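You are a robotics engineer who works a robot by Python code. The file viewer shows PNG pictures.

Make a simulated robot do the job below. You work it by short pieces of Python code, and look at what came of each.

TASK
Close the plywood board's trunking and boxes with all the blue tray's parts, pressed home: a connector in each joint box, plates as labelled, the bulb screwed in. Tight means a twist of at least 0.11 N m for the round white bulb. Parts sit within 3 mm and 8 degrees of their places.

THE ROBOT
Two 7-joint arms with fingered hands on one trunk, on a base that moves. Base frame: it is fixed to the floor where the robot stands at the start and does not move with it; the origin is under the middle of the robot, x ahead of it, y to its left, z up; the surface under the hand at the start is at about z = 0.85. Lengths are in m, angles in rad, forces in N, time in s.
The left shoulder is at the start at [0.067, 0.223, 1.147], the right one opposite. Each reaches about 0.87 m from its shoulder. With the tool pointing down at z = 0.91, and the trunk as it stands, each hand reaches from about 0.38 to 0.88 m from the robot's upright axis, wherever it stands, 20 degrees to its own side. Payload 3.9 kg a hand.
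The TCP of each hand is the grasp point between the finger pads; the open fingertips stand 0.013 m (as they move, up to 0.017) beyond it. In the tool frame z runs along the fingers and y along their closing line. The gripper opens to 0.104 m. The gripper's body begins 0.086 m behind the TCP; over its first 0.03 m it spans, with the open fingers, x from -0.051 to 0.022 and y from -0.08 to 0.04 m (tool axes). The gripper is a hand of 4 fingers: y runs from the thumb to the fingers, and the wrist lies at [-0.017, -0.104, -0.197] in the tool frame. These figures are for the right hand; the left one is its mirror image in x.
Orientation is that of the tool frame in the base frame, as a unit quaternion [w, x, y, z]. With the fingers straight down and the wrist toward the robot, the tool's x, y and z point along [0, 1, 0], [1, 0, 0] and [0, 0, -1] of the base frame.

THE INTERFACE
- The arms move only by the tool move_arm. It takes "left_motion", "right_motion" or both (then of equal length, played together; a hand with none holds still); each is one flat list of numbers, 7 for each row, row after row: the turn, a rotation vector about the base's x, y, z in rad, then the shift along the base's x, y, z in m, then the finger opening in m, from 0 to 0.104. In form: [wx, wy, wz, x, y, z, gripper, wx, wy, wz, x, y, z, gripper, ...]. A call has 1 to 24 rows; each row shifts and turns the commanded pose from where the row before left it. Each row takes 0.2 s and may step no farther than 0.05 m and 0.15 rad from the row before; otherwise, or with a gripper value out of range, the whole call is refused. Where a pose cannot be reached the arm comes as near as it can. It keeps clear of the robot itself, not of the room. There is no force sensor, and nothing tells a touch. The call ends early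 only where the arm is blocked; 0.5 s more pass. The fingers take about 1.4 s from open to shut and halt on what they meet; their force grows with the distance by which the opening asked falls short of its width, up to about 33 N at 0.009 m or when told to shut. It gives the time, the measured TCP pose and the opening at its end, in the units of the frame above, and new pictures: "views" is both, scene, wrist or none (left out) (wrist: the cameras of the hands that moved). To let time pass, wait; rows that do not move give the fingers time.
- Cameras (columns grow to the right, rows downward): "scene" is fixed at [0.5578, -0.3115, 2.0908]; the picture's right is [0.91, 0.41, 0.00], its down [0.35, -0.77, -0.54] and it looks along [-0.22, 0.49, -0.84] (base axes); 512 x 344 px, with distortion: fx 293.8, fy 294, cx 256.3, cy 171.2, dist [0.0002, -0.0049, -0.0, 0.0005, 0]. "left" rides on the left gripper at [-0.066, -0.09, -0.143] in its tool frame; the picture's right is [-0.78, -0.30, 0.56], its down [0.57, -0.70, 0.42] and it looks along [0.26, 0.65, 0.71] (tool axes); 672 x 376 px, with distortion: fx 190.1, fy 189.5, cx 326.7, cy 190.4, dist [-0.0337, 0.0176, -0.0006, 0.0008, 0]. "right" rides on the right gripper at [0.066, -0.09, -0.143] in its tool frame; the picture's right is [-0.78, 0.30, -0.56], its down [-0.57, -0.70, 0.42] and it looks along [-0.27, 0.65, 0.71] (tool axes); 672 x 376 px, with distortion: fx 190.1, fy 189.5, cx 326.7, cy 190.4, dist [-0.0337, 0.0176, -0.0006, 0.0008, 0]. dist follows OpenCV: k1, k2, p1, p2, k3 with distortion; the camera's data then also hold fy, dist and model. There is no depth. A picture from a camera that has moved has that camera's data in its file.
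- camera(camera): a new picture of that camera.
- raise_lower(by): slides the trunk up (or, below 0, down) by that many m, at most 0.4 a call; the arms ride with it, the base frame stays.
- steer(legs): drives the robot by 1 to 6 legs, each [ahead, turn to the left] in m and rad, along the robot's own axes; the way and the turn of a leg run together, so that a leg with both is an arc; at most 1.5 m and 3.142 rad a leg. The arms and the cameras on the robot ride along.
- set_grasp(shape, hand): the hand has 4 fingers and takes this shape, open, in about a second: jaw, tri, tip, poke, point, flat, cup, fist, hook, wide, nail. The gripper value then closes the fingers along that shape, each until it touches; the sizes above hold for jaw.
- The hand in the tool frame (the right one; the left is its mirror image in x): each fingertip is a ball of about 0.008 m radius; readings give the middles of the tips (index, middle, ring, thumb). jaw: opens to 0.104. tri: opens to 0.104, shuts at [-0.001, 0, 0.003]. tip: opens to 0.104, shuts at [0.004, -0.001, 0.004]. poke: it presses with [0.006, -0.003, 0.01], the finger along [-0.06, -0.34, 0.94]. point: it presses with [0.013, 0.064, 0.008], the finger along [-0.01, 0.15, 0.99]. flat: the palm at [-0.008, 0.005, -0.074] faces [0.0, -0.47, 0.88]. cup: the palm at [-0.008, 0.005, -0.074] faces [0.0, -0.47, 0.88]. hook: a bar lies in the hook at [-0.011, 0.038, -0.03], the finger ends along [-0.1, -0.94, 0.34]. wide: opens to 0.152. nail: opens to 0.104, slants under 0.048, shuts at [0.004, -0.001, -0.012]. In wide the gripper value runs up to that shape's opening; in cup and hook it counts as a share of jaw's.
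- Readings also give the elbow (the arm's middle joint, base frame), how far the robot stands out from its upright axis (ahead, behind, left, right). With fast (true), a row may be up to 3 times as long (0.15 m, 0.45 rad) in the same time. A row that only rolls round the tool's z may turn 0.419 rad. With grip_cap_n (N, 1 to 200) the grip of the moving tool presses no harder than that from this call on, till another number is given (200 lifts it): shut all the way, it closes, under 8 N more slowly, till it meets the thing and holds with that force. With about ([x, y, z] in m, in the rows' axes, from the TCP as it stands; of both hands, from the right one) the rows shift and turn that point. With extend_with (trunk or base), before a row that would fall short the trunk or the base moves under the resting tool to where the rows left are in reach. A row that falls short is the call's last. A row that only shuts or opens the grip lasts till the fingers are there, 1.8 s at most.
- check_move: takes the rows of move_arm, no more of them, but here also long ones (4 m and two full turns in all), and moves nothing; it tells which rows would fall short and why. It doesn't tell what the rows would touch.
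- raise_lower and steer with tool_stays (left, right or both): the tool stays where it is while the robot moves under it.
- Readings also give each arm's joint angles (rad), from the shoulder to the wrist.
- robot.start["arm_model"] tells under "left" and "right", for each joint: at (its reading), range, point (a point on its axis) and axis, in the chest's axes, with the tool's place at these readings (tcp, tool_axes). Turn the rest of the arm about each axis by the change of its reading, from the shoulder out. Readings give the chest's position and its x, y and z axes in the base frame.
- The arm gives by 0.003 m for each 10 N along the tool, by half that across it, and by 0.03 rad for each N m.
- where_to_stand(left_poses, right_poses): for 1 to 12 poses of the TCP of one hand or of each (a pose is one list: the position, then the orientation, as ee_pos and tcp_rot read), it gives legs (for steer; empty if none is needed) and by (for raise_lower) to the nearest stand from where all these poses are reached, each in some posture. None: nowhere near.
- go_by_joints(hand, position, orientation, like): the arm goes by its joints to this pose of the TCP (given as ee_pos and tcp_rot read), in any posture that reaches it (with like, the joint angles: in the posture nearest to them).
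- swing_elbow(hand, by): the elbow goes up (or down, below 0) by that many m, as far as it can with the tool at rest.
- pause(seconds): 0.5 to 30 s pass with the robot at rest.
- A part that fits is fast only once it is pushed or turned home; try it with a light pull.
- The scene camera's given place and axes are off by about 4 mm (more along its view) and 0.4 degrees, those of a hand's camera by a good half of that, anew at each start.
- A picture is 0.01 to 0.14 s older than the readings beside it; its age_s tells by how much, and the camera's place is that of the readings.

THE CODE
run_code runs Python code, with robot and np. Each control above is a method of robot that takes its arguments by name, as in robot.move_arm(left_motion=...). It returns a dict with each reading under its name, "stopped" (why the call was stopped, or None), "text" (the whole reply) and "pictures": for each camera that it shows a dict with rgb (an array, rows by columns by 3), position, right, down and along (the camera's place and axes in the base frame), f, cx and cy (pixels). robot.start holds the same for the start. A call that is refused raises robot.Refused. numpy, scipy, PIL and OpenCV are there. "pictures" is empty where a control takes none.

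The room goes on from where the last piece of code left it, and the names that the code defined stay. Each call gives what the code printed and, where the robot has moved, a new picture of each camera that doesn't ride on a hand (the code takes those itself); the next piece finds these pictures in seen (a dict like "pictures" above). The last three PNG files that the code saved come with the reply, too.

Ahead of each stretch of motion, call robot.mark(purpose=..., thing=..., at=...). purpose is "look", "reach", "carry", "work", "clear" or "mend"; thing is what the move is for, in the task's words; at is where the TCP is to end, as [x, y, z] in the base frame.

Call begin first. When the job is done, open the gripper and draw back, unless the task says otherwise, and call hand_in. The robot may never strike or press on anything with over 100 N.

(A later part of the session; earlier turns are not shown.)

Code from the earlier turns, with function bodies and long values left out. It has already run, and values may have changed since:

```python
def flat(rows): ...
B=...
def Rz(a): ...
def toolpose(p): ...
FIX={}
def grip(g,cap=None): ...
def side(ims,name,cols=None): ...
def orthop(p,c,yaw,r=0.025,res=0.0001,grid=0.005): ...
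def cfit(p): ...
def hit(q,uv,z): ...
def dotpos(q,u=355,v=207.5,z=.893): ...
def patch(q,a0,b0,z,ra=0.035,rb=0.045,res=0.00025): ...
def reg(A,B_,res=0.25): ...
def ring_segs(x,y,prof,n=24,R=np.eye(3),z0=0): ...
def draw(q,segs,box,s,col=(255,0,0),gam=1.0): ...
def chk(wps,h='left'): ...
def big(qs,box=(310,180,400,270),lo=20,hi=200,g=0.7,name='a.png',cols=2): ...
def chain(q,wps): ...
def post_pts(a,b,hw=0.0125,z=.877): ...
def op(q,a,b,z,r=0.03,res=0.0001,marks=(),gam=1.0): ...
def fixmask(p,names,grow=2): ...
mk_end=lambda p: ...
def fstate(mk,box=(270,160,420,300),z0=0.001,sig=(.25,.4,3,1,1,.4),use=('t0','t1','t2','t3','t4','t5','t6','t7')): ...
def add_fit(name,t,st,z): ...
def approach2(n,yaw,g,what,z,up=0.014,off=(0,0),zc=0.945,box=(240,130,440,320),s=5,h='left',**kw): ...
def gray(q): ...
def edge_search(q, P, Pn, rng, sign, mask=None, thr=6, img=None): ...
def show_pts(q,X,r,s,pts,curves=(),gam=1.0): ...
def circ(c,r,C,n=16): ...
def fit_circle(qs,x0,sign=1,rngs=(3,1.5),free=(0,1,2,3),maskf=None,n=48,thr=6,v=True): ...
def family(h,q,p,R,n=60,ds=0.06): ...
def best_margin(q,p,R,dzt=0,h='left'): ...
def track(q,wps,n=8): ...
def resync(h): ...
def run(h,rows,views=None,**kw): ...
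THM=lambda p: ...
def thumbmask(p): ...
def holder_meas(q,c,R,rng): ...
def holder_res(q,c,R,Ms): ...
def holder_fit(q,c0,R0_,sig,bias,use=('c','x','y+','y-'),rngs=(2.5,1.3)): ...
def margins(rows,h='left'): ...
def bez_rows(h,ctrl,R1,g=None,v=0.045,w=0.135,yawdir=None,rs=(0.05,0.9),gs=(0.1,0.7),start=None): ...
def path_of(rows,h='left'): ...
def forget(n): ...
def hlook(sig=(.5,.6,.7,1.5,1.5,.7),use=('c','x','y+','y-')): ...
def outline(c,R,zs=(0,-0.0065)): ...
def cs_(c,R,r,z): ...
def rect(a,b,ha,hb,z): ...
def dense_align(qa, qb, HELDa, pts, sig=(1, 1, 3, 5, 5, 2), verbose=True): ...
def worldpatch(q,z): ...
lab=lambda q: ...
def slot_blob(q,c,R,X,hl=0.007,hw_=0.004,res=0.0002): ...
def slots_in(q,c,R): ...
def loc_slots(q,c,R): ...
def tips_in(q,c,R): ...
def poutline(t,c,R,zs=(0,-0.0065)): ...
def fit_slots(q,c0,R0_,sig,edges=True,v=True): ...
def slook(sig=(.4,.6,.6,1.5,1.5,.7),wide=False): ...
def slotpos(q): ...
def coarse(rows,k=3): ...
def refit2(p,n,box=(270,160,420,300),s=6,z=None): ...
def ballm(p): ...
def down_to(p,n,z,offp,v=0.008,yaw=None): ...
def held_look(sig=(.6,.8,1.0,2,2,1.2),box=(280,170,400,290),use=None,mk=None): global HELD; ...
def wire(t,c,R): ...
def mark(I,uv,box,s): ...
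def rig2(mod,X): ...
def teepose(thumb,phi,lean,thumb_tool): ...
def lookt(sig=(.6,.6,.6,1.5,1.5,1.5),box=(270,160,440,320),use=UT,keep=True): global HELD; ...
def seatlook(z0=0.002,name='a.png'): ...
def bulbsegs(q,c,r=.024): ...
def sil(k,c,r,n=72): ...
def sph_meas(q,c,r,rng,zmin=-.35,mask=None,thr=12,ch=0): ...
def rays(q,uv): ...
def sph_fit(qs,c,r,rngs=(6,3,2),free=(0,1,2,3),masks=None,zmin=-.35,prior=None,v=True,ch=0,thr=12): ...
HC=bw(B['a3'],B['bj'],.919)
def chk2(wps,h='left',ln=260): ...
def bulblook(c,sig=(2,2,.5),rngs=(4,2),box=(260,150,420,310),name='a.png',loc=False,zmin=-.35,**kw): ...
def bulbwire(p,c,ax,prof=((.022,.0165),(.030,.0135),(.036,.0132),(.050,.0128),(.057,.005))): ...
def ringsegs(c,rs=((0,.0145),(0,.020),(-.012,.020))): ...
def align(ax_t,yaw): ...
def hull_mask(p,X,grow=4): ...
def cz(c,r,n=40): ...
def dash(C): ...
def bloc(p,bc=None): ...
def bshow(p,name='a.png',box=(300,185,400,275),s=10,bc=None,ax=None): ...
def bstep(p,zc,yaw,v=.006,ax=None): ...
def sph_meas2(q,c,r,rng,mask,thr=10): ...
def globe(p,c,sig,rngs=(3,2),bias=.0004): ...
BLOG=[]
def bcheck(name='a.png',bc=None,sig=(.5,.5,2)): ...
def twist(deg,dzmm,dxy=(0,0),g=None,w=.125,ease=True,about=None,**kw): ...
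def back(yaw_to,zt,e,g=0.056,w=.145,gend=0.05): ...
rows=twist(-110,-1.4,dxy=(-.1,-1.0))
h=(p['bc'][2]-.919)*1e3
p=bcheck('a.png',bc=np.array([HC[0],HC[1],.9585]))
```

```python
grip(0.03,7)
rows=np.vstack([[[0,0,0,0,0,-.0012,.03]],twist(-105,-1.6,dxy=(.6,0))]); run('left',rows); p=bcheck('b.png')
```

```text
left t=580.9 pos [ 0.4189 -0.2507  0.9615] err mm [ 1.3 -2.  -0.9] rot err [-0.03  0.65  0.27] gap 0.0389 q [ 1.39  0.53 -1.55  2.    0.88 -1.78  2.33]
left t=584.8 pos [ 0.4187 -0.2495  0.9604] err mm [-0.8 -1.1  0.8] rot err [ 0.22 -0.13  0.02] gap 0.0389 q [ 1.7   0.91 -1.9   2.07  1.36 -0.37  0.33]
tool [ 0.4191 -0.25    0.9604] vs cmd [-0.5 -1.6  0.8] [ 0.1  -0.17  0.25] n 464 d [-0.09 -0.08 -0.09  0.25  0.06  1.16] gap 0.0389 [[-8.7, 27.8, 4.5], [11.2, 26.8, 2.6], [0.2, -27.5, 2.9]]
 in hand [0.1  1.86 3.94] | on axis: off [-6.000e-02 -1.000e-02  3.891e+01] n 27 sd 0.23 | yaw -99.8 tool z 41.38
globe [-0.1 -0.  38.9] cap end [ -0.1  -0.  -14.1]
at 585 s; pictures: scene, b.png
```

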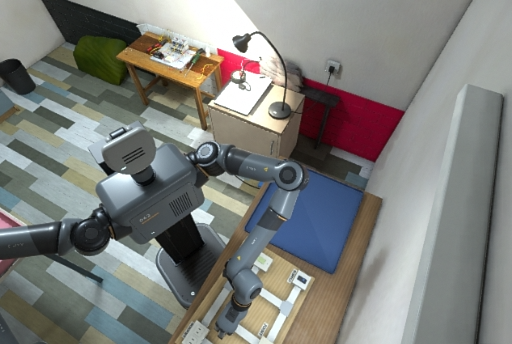

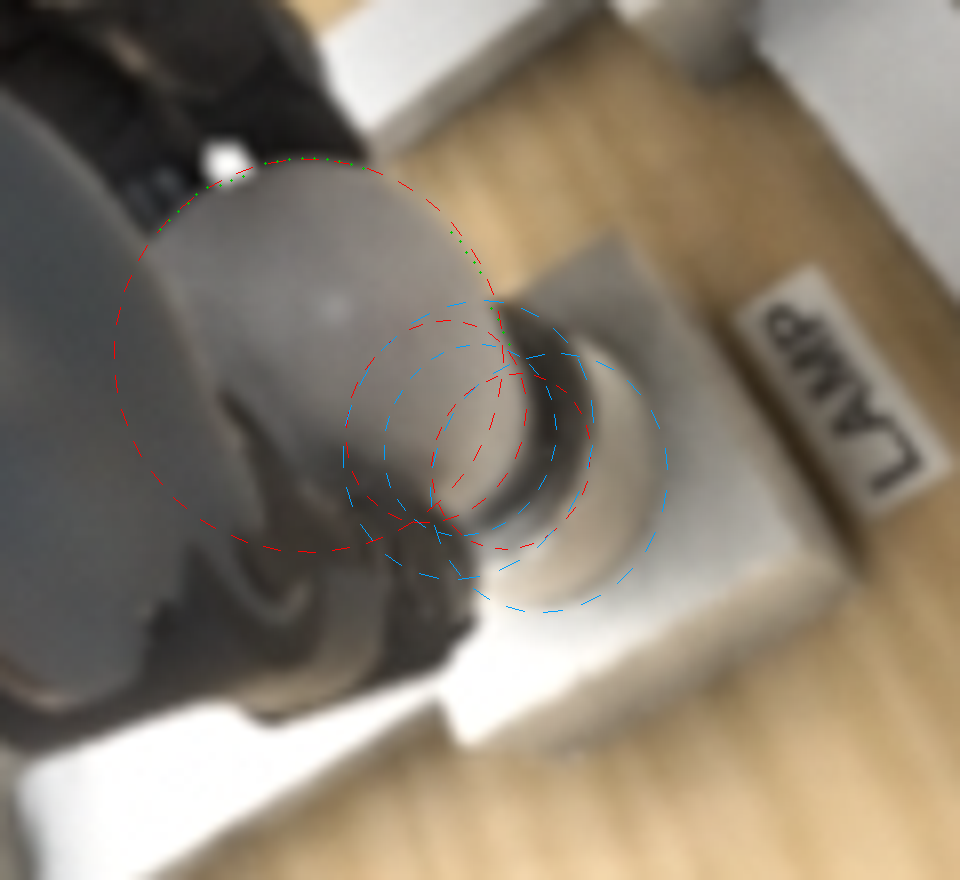

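```python
run('left',twist(-110,-1.3,dxy=(-.3,-.9))); p=bcheck('b.png')
```

```text
left t=588.6 pos [ 0.4172 -0.2507  0.9591] err mm [-2.   0.   0.8] rot err [-0.31  0.08 -0.16] gap 0.0389 q [ 1.49  0.35 -1.4   1.23  2.13 -1.73 -2.05]
tool [ 0.4191 -0.2503  0.9591] vs cmd [-0.1  0.4  0.8] [-0.47  0.03  0.24] n 678 d [-0.06 -0.04 -0.15 -0.56 -0.69 -0.81] gap 0.0389 [[-9.3, 26.7, 4.2], [11.3, 26.0, 2.3], [-0.2, -27.3, 2.7]]
 in hand [0.72 1.5  3.97] | on axis: off [ 0.    0.08 37.83] n 37 sd 0.22 | yaw 150.2 tool z 40.14
globe [ 0.   0.1 37.8] cap end [  0.    0.1 -15.2]
at 589 s; pictures: scene, b.png
```

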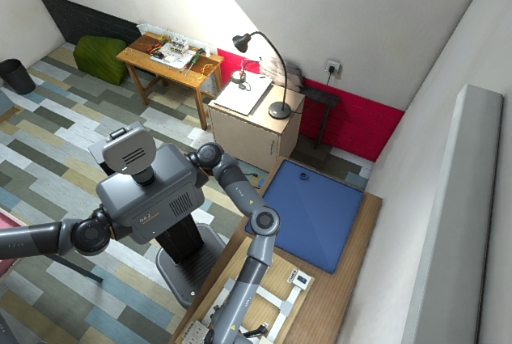

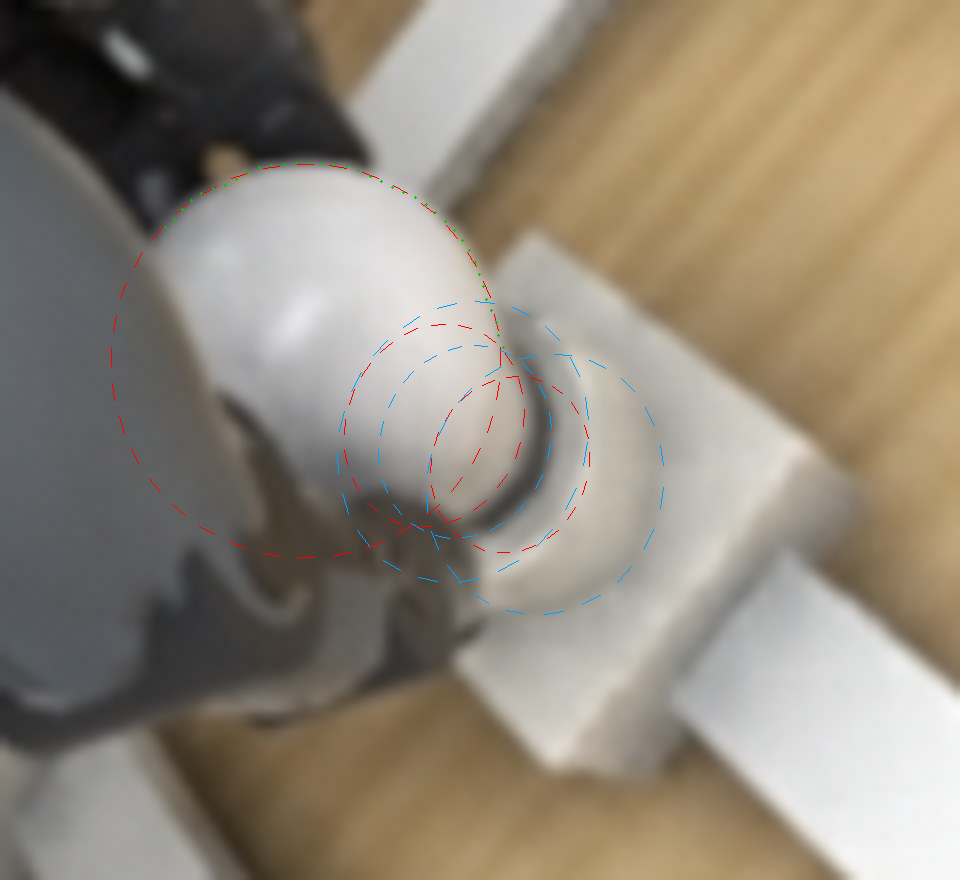

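```python
grip(0.056); p=bcheck('b.png',bc=np.array([HC[0],HC[1],.9567]))
h=(p['bc'][2]-.919)*1e3
run('left',back(5,h-.1,(.8,-1.8))); p=bcheck('b.png',bc=np.array([HC[0],HC[1],.9567]))
grip(0.03,7)
rows=np.vstack([[[0,0,0,0,0,-.001,.03]],twist(-105,-1.4,dxy=(.9,-.2))]); run('left',rows); p=bcheck('a.png')
```

```text
left t=590.0 pos [ 0.4192 -0.2506  0.9578] err mm [-0.   0.1 -0.5] rot err [-0.3  -0.17  0.16] gap 0.0559 q [ 1.5   0.35 -1.42  1.22  2.14 -1.71 -2.05]
tool [ 0.4187 -0.2503  0.958 ] vs cmd [-0.5  0.4 -0.3] [-0.38 -0.14  0.35] n 675 d [-0.07 -0.03 -0.1   0.59  0.21 -0.39] gap 0.0559 [[-10.3, 35.8, 4.6], [10.4, 34.8, 2.0], [-0.2, -36.8, 2.9]]
 in hand [0.07 0.26 1.29] | on axis: off [1.000e-02 1.400e-01 3.818e+01] n 35 sd 0.26 | yaw 150.4 tool z 38.99
globe [ 0.   0.1 38.2] cap end [  0.    0.1 -14.8]
left t=596.3 pos [ 0.4175 -0.2493  0.9604] err mm [ 0.3 -0.9 -0.7] rot err [0.08 0.08 0.27] gap 0.0491 q [ 1.45  0.53 -1.61  2.01  0.92 -1.74  2.37]
tool [ 0.4172 -0.2495  0.9601] vs cmd [ 0.  -1.  -0.9] [-0.01  0.11  0.57] n 702 d [-0.1  -0.11 -0.14  0.93 -1.7   1.65] gap 0.0491 [[-10.0, 33.1, 4.3], [10.4, 31.5, 4.3], [-0.9, -33.7, 2.7]]
 in hand [-1.38  1.63  3.44] | on axis: off [ 2.000e-02 -6.000e-02  3.782e+01] n 30 sd 0.42 | yaw 5.6 tool z 41.15
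globe [ 0.  -0.1 37.8] cap end [  0.   -0.1 -15.2]
left t=597.6 pos [ 0.4177 -0.2495  0.9603] err mm [ 0.5 -1.1 -0.8] rot err [ 0.08  0.08 -0.06] gap 0.0386 q [ 1.45  0.53 -1.61  2.01  0.92 -1.73  2.37]
left t=601.5 pos [ 0.4194 -0.249   0.9576] err mm [-0.  -0.7 -1.1] rot err [ 0.34 -0.03  0.13] gap 0.0387 q [ 1.84  0.86 -2.05  2.06  1.38 -0.25  0.39]
tool [ 0.4189 -0.2502  0.9584] vs cmd [-0.6 -2.  -0.2] [0.34 0.03 0.32] n 461 d [-0.05 -0.07 -0.05 -0.23 -0.72  1.22] gap 0.0387 [[-8.8, 27.4, 4.4], [11.2, 26.3, 3.7], [0.1, -27.8, 3.5]]
 in hand [-0.49  1.62  3.94] | on axis: off [-6.500e-01 -2.000e-02  3.696e+01] n 27 sd 0.25 | yaw -99.7 tool z 39.44
globe [-0.6 -0.  37. ] cap end [ -0.6  -0.  -16. ]
at 601 s; pictures: scene, b.png, a.png
```

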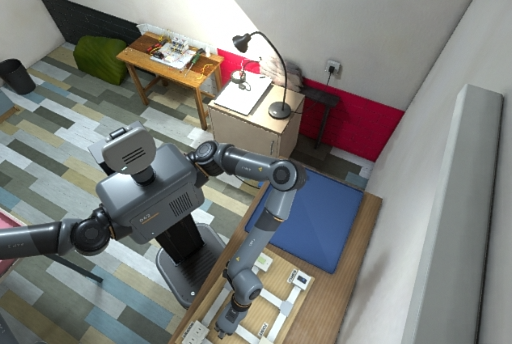

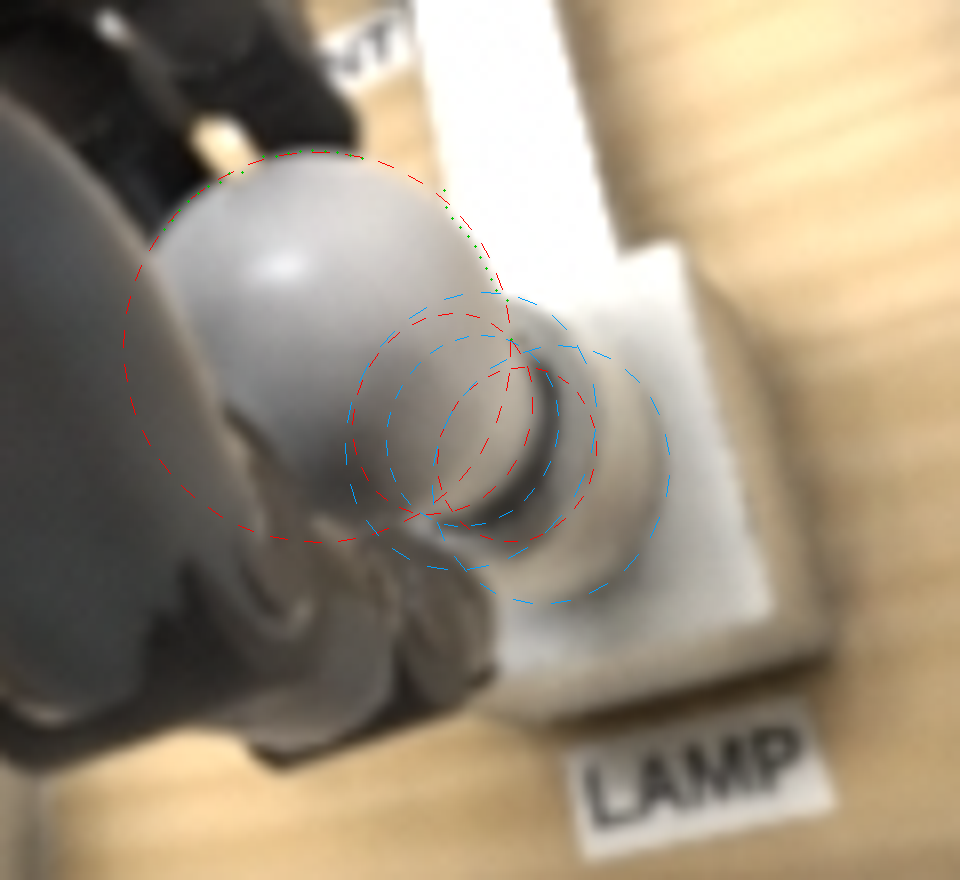

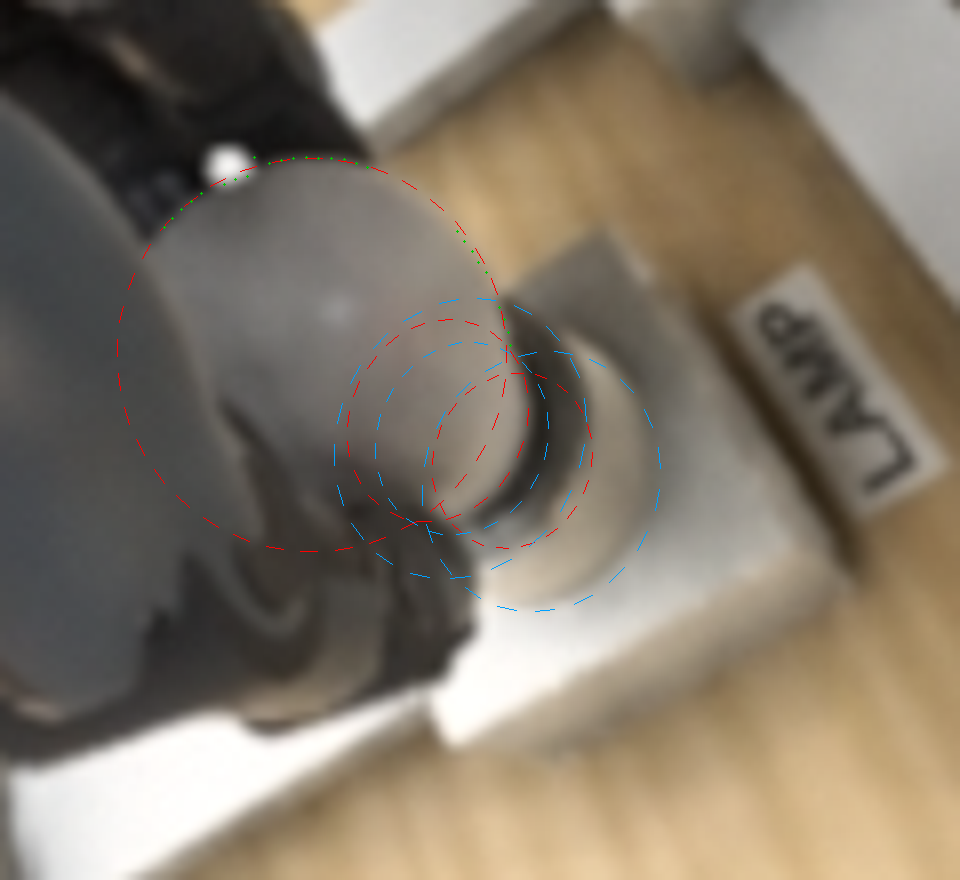

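```python
rows=twist(-110,-1.5,dxy=(-.2,-.9)); tx=robot.check_move(left_motion=flat(rows))['text']; print(tx[:60])
if tx.startswith('every'): run('left',rows); p=bcheck('b.png')
```

```text
every row is in reach
left fingertips at the last pose, as n
left t=605.3 pos [ 0.4192 -0.2502  0.9569] err mm [-0.   0.4 -0.3] rot err [-0.32 -0.58  0.1 ] gap 0.0392 q [ 1.5   0.35 -1.42  1.22  2.14 -1.71 -2.05]
tool [ 0.4196 -0.2513  0.9568] vs cmd [ 0.4 -0.7 -0.3] [-0.3  -0.46  0.48] n 682 d [-0.08 -0.01 -0.07  0.32  0.87 -0.13] gap 0.0392 [[-8.8, 27.4, 4.4], [9.9, 26.2, 2.9], [-0.2, -28.7, 2.7]]
 in hand [0.25 2.26 3.92] | on axis: off [-0.   -0.   35.34] n 34 sd 0.19 | yaw 150.5 tool z 37.84
globe [-0.  -0.  35.3] cap end [ -0.   -0.  -17.7]
at 605 s; pictures: scene, b.png
```

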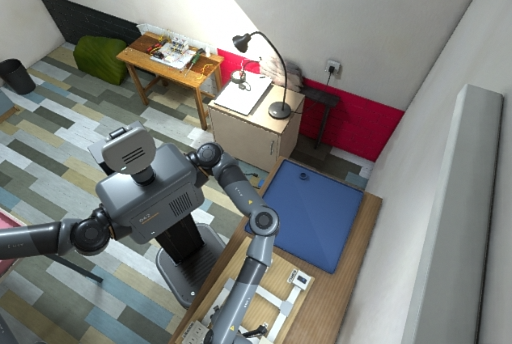

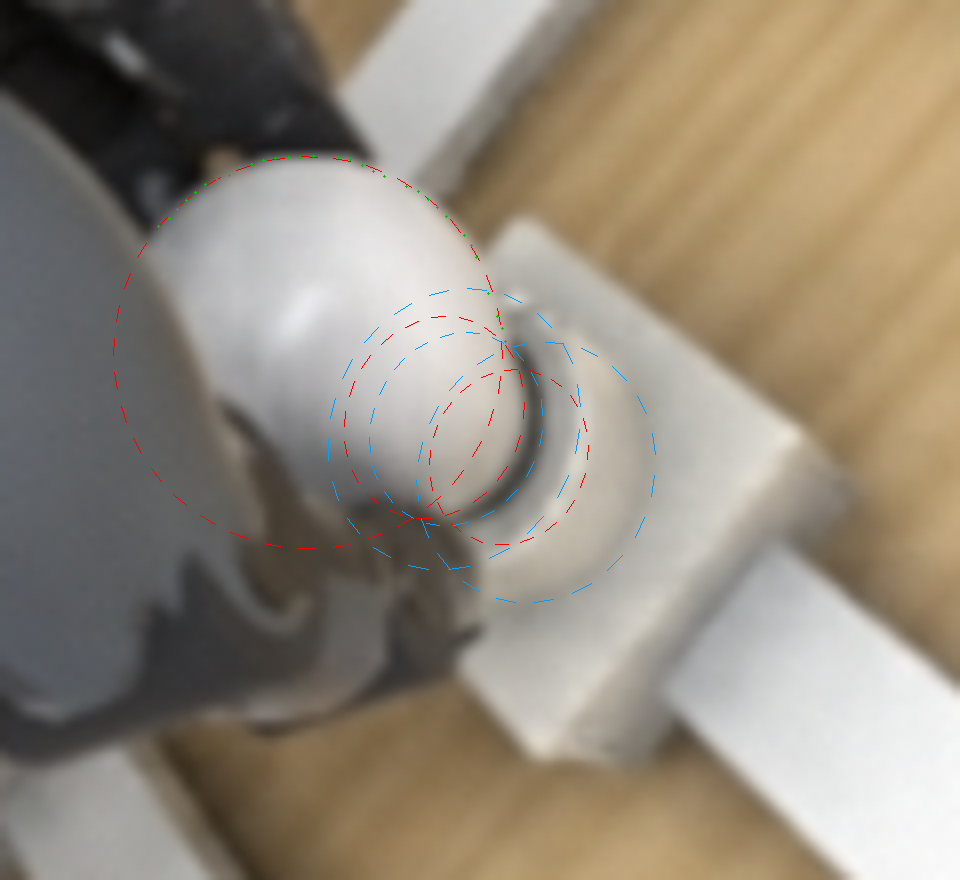

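```python
grip(0.056); p=bcheck('b.png',bc=np.array([HC[0],HC[1],.9545]))
h=(p['bc'][2]-.919)*1e3
rows=back(5,h-.1,(.5,-1.6)); run('left',rows); p=bcheck('b.png',bc=np.array([HC[0],HC[1],.9545]))
grip(0.03,7)
rows=np.vstack([[[0,0,0,0,0,-.0015,.03]],twist(-105,-1.4,dxy=(.7,-.1))]); run('left',rows); p=bcheck('a.png')
```

```text
left t=606.9 pos [ 0.4192 -0.2502  0.9567] err mm [-0.   0.4 -0.5] rot err [-0.32 -0.58  0.26] gap 0.0562 q [ 1.5   0.35 -1.42  1.22  2.14 -1.71 -2.05]
tool [ 0.4196 -0.2512  0.9567] vs cmd [ 0.4 -0.6 -0.5] [-0.27 -0.44  0.58] n 676 d [-0.1  -0.01 -0.08  0.36  0.73 -0.08] gap 0.0562 [[-9.6, 36.3, 4.5], [11.6, 35.8, 4.0], [0.5, -37.0, 2.6]]
 in hand [0.09 1.7  2.06] | on axis: off [-0.    0.   36.54] n 33 sd 0.25 | yaw 150.6 tool z 37.66
globe [-0.   0.  36.5] cap end [ -0.    0.  -16.5]
left t=613.2 pos [ 0.4176 -0.2488  0.9597] err mm [ 0.1 -0.2  0.3] rot err [-0.27  0.56 -0.06] gap 0.0491 q [ 1.5   0.54 -1.63  2.02  0.96 -1.7   2.38]
tool [ 0.4179 -0.2499  0.9588] vs cmd [ 0.4 -1.3 -0.6] [-0.13  0.39  0.2 ] n 700 d [-0.09 -0.09 -0.19  1.25 -1.88 -0.11] gap 0.0491 [[-9.8, 32.0, 4.0], [11.2, 32.1, 4.2], [0.3, -33.5, 2.5]]
 in hand [-1.06  2.    4.27] | on axis: off [ 0.05 -0.56 36.97] n 29 sd 0.2 | yaw 5.2 tool z 39.84
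globe [ 0.1 -0.6 37. ] cap end [  0.1  -0.6 -16. ]
left t=614.5 pos [ 0.4177 -0.249   0.9597] err mm [ 0.2 -0.4  0.3] rot err [-0.27  0.56 -0.22] gap 0.0382 q [ 1.5   0.54 -1.63  2.02  0.96 -1.69  2.38]
left t=618.4 pos [ 0.42   -0.2481  0.9563] err mm [ 0.5  0.3 -0.2] rot err [ 0.46 -0.04  0.36] gap 0.0395 q [ 1.88  0.83 -2.11  2.06  1.32 -0.2   0.47]
tool [ 0.4192 -0.25    0.9562] vs cmd [-0.3 -1.6 -0.3] [ 0.34 -0.14  0.55] n 469 d [-0.07 -0.08 -0.1  -0.44 -1.09  1.39] gap 0.0395 [[-8.8, 27.5, 3.9], [11.1, 25.7, 3.6], [-0.3, -27.7, 3.0]]
 in hand [-0.91  1.52  3.95] | on axis: off [-4.900e-01 -2.000e-02  3.423e+01] n 23 sd 0.22 | yaw -99.5 tool z 37.24
globe [-0.5 -0.  34.2] cap end [ -0.5  -0.  -18.8]
at 618 s; pictures: scene, b.png, a.png
```

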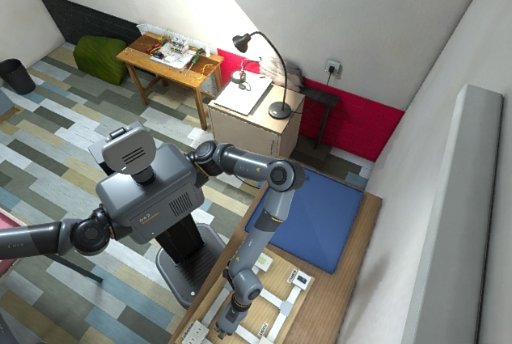

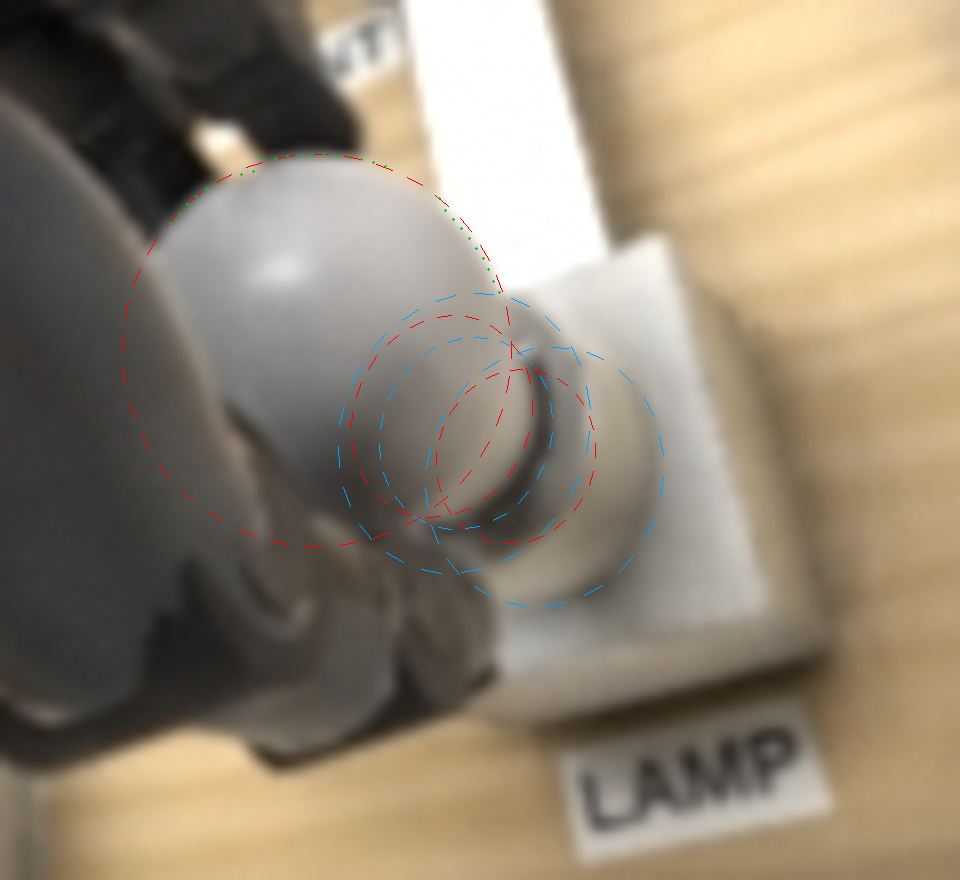

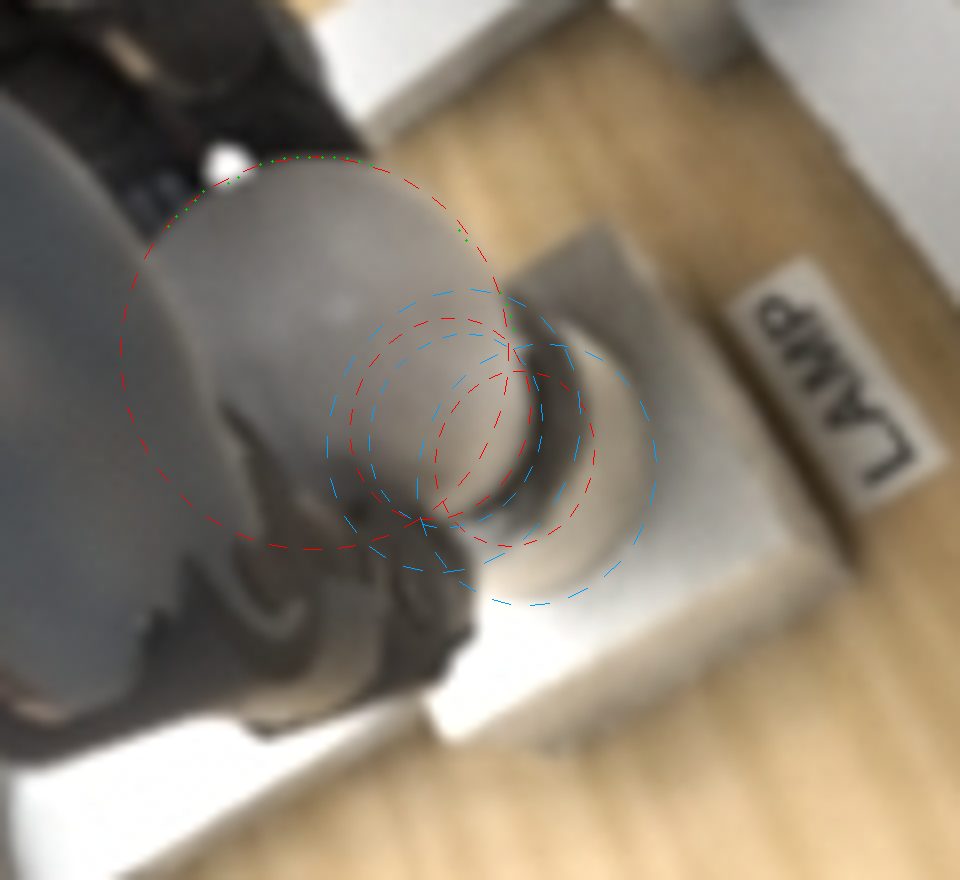

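```python
rows=twist(-55,-.8,dxy=(-.1,-.2)); tx=robot.check_move(left_motion=flat(rows))['text']; print(tx[:60])
if tx.startswith('every'): run('left',rows); p=bcheck('b.png')
```

```text
every row is in reach
left fingertips at the last pose, as n
left t=620.7 pos [ 0.4202 -0.2485  0.9561] err mm [0.4 0.8 0.4] rot err [ 0.01 -0.41  0.32] gap 0.0385 q [ 1.48  0.69 -1.48  1.6   2.22 -1.09 -1.28]
tool [ 0.4198 -0.2496  0.9565] vs cmd [ 0.  -0.3  0.8] [-0.26 -0.38  0.63] n 529 d [-0.1  -0.07 -0.12 -1.    0.51 -0.37] gap 0.0385 [[-8.8, 27.5, 3.9], [10.8, 25.7, 2.4], [-0.3, -27.7, 3.0]]
 in hand [-1.39  1.34  3.96] | on axis: off [-0.43  1.45 33.71] n 30 sd 0.21 | yaw -154.4 tool z 37.5
globe [-0.4  1.4 33.7] cap end [ -0.4   1.4 -19.3]
at 621 s; pictures: scene, b.png
```

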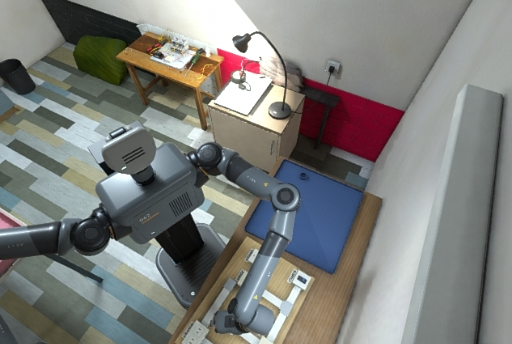

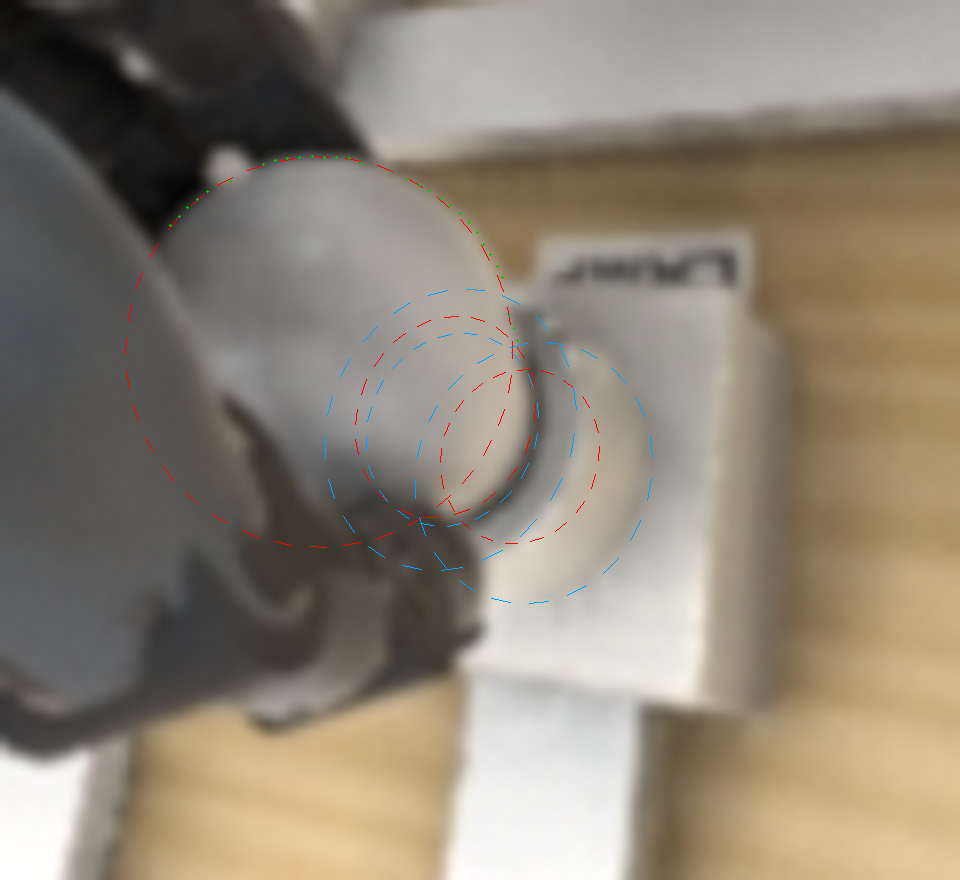

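```python
rows=twist(-55,-.6,dxy=(-.2,-.7)); rows[:3,4]-=.0002; rows[-3:,4]+=.0002; run('left',rows); p=bcheck('b.png')
```

```text
left t=623.0 pos [ 0.4195 -0.2501  0.9556] err mm [0.3 0.6 0.5] rot err [-0.5  -0.29  0.26] gap 0.0389 q [ 1.5   0.35 -1.44  1.22  2.14 -1.7  -2.06]
tool [ 0.4194 -0.2505  0.9551] vs cmd [ 0.2  0.3 -0. ] [-0.54 -0.24  0.5 ] n 666 d [-0.11 -0.05 -0.13 -0.02  0.66  1.08] gap 0.0389 [[-8.8, 27.9, 3.8], [10.9, 24.9, 3.5], [-0.3, -27.7, 3.0]]
 in hand [-1.07  2.44  3.94] | on axis: off [1.000e-02 1.930e+00 3.339e+01] n 36 sd 0.22 | yaw 150.5 tool z 36.13
globe [ 0.   1.9 33.4] cap end [  0.    1.9 -19.6]
at 623 s; pictures: scene, b.png
```

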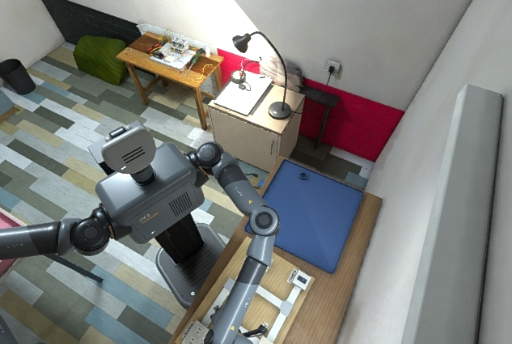

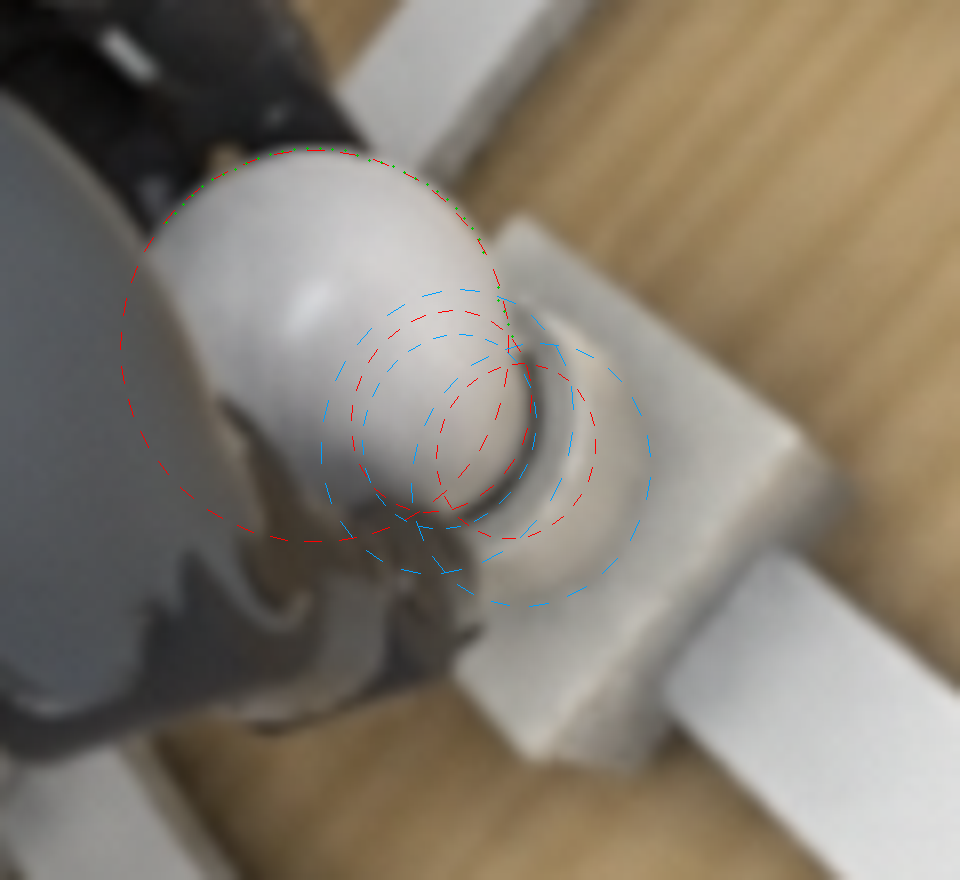

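```python
grip(0.056); p=bcheck('b.png',bc=np.array([HC[0],HC[1],.9535]))
TH=FIX['holder']; SH=(np.array([TH['x'],TH['y'],TH['z']]),Rz(TH['yaw'])); print({k:v for k,v in TH.items()})
ims=[]; sel=[q for q in BLOG if abs(np.degrees(np.arctan2(q['tR'][1,1],q['tR'][0,1]))-150)<3]
for q in sel[-6:]:
    I=orthop(q,SH[0],B['yaw'],r=.04,res=.00018); ims.append(I)
side(ims,'a.png',3)
```

```text
left t=624.3 pos [ 0.4195 -0.2503  0.9554] err mm [0.3 0.4 0.3] rot err [-0.34 -0.33  0.1 ] gap 0.0548 q [ 1.5   0.35 -1.44  1.22  2.14 -1.7  -2.06]
tool [ 0.4195 -0.2506  0.9549] vs cmd [ 0.3  0.1 -0.2] [-0.51 -0.23  0.5 ] n 662 d [-0.12 -0.06 -0.13  0.01  0.52  1.1 ] gap 0.0548 [[-9.9, 35.4, 3.8], [10.8, 35.5, 4.1], [-0.3, -37.0, 3.0]]
 in hand [-0.09  0.9   1.43] | on axis: off [1.000e-02 2.600e-01 3.471e+01] n 33 sd 0.2 | yaw 150.5 tool z 35.95
globe [ 0.   0.3 34.7] cap end [  0.    0.3 -18.3]
{'x': np.float64(0.41881306243599037), 'y': np.float64(-0.2505705065486829), 'yaw': np.float64(-7.94999565107515), 'L': np.float64(0.057695749275939914), 'W': np.float64(0.057695749275939914), 'z': 0.8932, 'h': 0.0055, 'k': 'plate', 'dn': 0.0075, 'ch': 'rgb'}
at 624 s; pictures: scene, b.png, a.png
```

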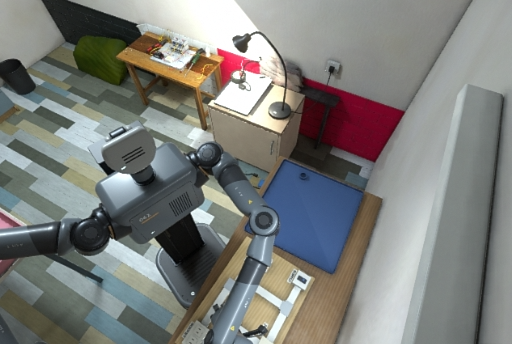

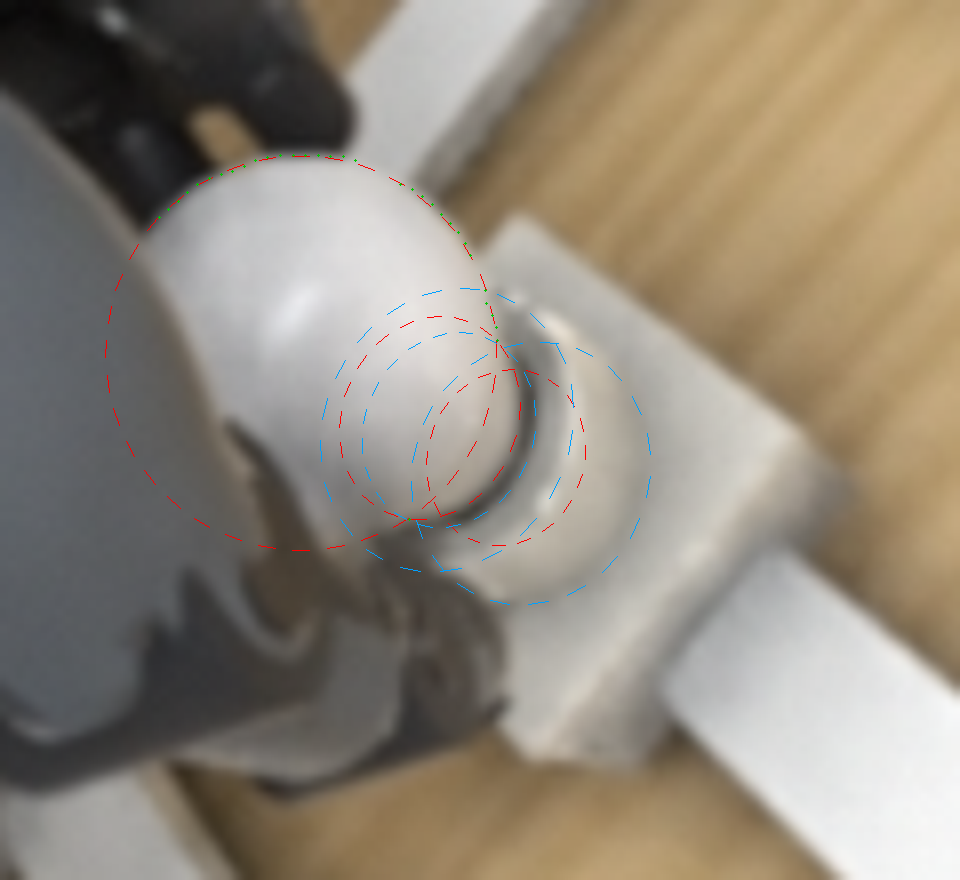

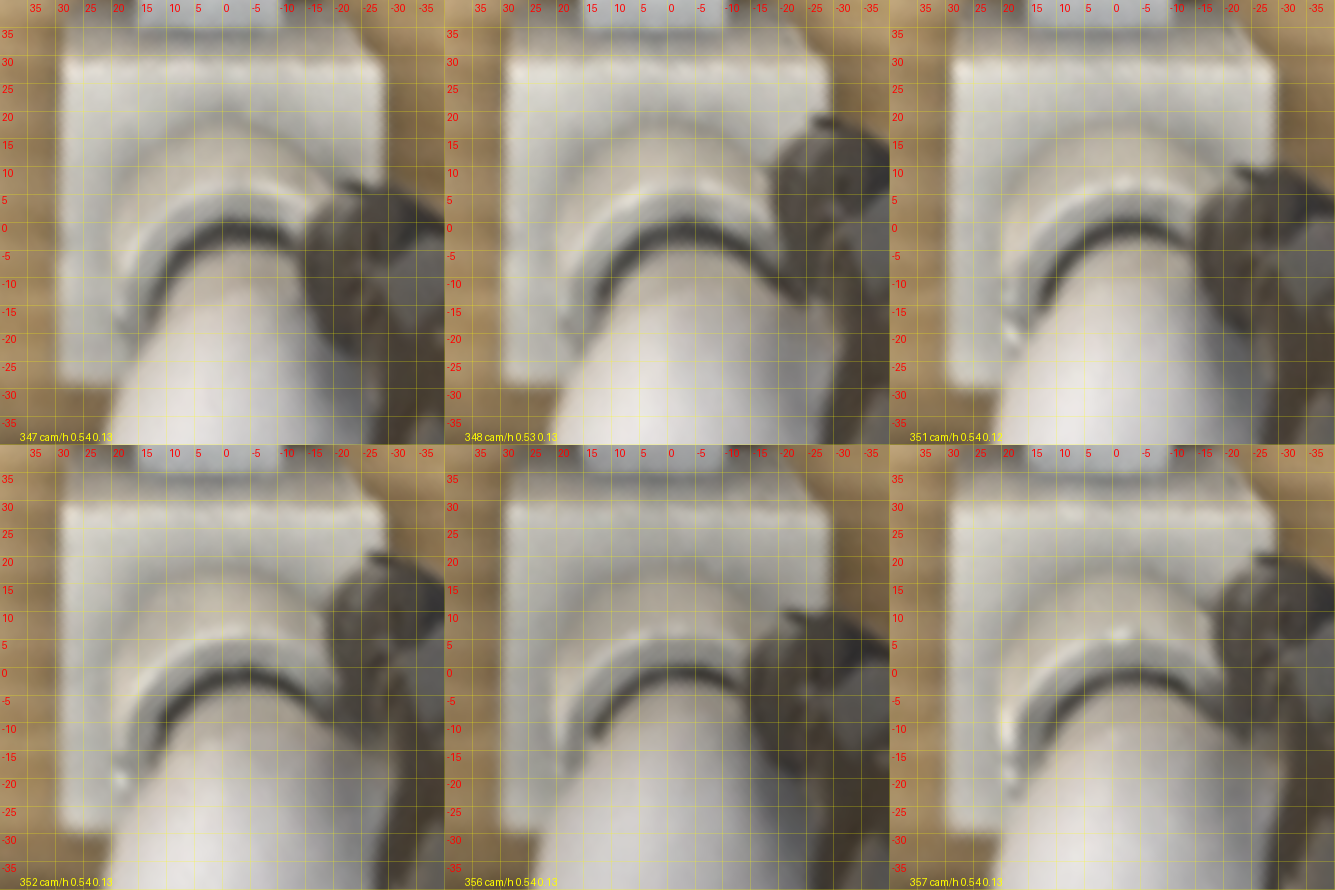

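```python
pref=p; BH=np.array([-.0002,.0015,.004])
run('left',back(-105,35.0,(-.2,-1.3))); p=bcheck('b.png',bc=np.array([HC[0],HC[1],.9535]))
grip(0.03,9); p=bcheck('b.png')
rows=np.vstack([[[0,0,0,0,0,-.0012,.03]],twist(-50,-.6,dxy=(0,-.8))]); run('left',rows); p=bcheck('a.png')
```

```text
left t=627.6 pos [ 0.42   -0.2487  0.9568] err mm [ 0.4 -0.8 -1.2] rot err [ 0.57 -0.07 -0.06] gap 0.049 q [ 1.87  0.83 -2.04  2.03  1.7  -0.25  0.04]
tool [ 0.4194 -0.2497  0.9568] vs cmd [-0.2 -1.8 -1.2] [ 0.5  -0.14  0.23] n 452 d [-0.03 -0.08 -0.07 -1.03 -1.04  1.17] gap 0.049 [[-9.8, 32.5, 3.9], [10.9, 31.9, 4.1], [0.8, -33.4, 2.7]]
 in hand [-0.37  1.42  3.23] | on axis: off [-3.000e-02 -0.000e+00  3.498e+01] n 24 sd 0.42 | yaw -104.8 tool z 37.76
globe [-0. -0. 35.] cap end [ -0.  -0. -18.]
left t=628.9 pos [ 0.4201 -0.2488  0.9567] err mm [ 0.5 -0.9 -1.3] rot err [ 0.55 -0.19 -0.17] gap 0.039 q [ 1.87  0.83 -2.04  2.03  1.71 -0.25  0.04]
tool [ 0.4195 -0.2496  0.9566] vs cmd [-0.1 -1.7 -1.4] [ 0.46 -0.19  0.18] n 471 d [-0.03 -0.1  -0.08 -0.85 -0.95  1.08] gap 0.039 [[-8.8, 27.3, 4.2], [11.0, 25.9, 3.9], [0.1, -28.3, 3.6]]
 in hand [0.16 1.02 4.01] | on axis: off [2.000e-01 1.000e-02 3.344e+01] n 24 sd 0.31 | yaw -104.8 tool z 37.59
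globe [ 0.2  0.  33.4] cap end [  0.2   0.  -19.6]
left t=631.1 pos [ 0.4212 -0.2501  0.9554] err mm [ 0.7 -0.5 -0.8] rot err [-0.15 -0.45  0.16] gap 0.0365 q [ 1.49  0.69 -1.48  1.59  2.24 -1.09 -1.29]
tool [ 0.4207 -0.2513  0.956 ] vs cmd [ 0.3 -1.7 -0.2] [-0.16 -0.52  0.39] n 525 d [-0.08 -0.08 -0.15 -0.51  0.01  0.17] gap 0.0365 [[-9.0, 28.0, 3.2], [10.3, 22.1, 2.8], [0.2, -27.4, 1.4]]
 in hand [-1.59  2.06  4.  ] | on axis: off [-1.000e-02  1.000e-02  3.344e+01] n 7 sd 0.55 | yaw -154.6 tool z 36.96
globe [-0.   0.  33.4] cap end [ -0.    0.  -19.6]
at 631 s; pictures: scene, b.png, a.png
```

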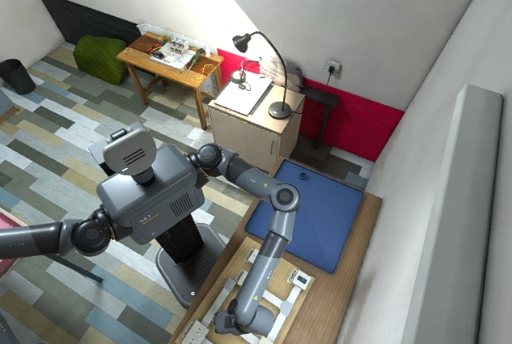

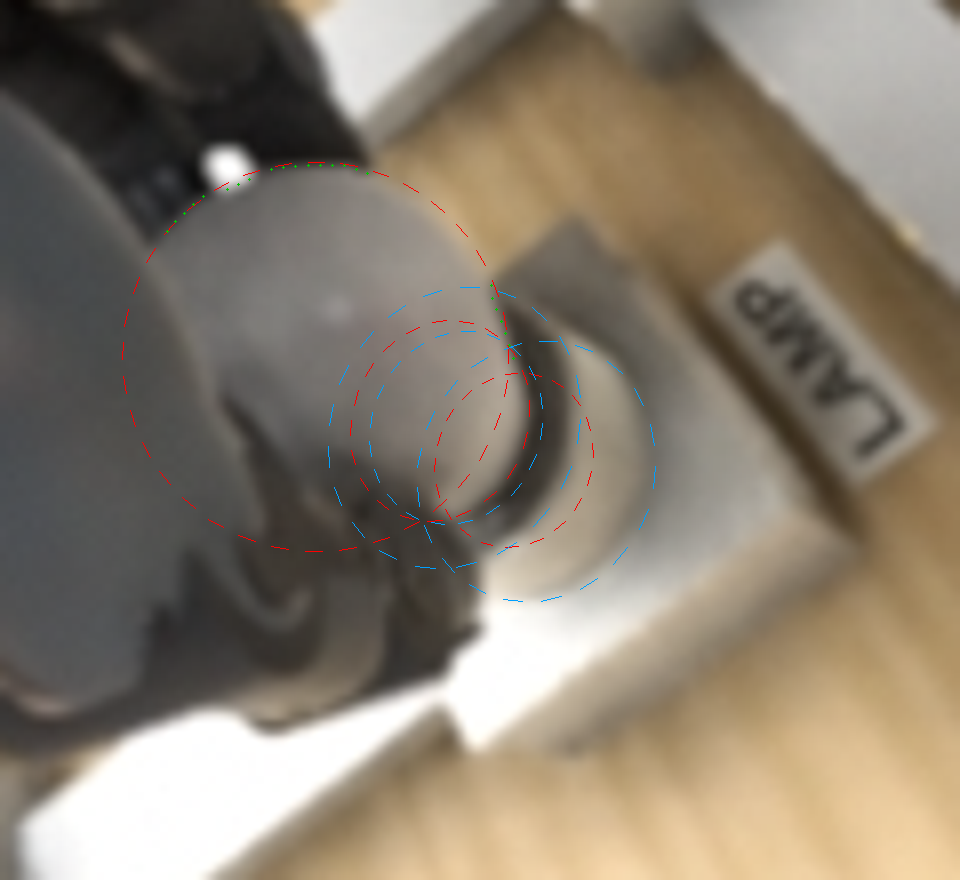

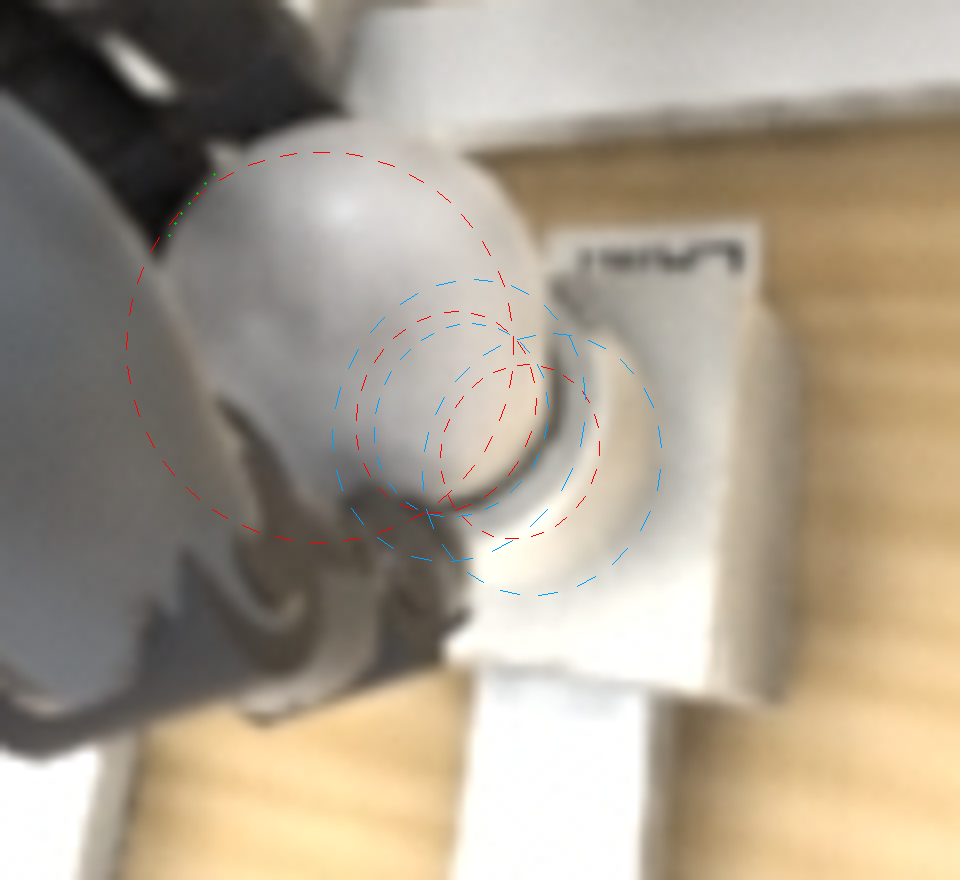

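```python
pt=p
c1,n,sd=globe(p,np.array([HC[0],HC[1],.954])+toolpose(p)[1]@np.array([-.004,.002,0]),(3,3,.4),rngs=(4,2.5)); print((c1-HC)*1e3,n,sd,toolpose(p)[1].T@(c1-HC)*1e3)
prev=[q for q in BLOG if abs(np.degrees(np.arctan2(q['tR'][1,1],q['tR'][0,1]))+154.5)<3]
def platesegs(c,R): 
    h=.0288; P_=[c+R@np.array(v) for v in ((h,h,0),(h,-h,0),(-h,-h,0),(-h,h,0))]; return [(P_[i-1],P_[i]) for i in range(4)]
side([draw(q,platesegs(*SH),(325,195,400,280),8) for q in prev],'a.png',2)
```

```text
[-2.52836498  5.19147937 34.98239209] 33 0.23599499069219143 [ -5.54917933  -0.18488961 -35.01834188]
at 631 s; pictures: a.png
```

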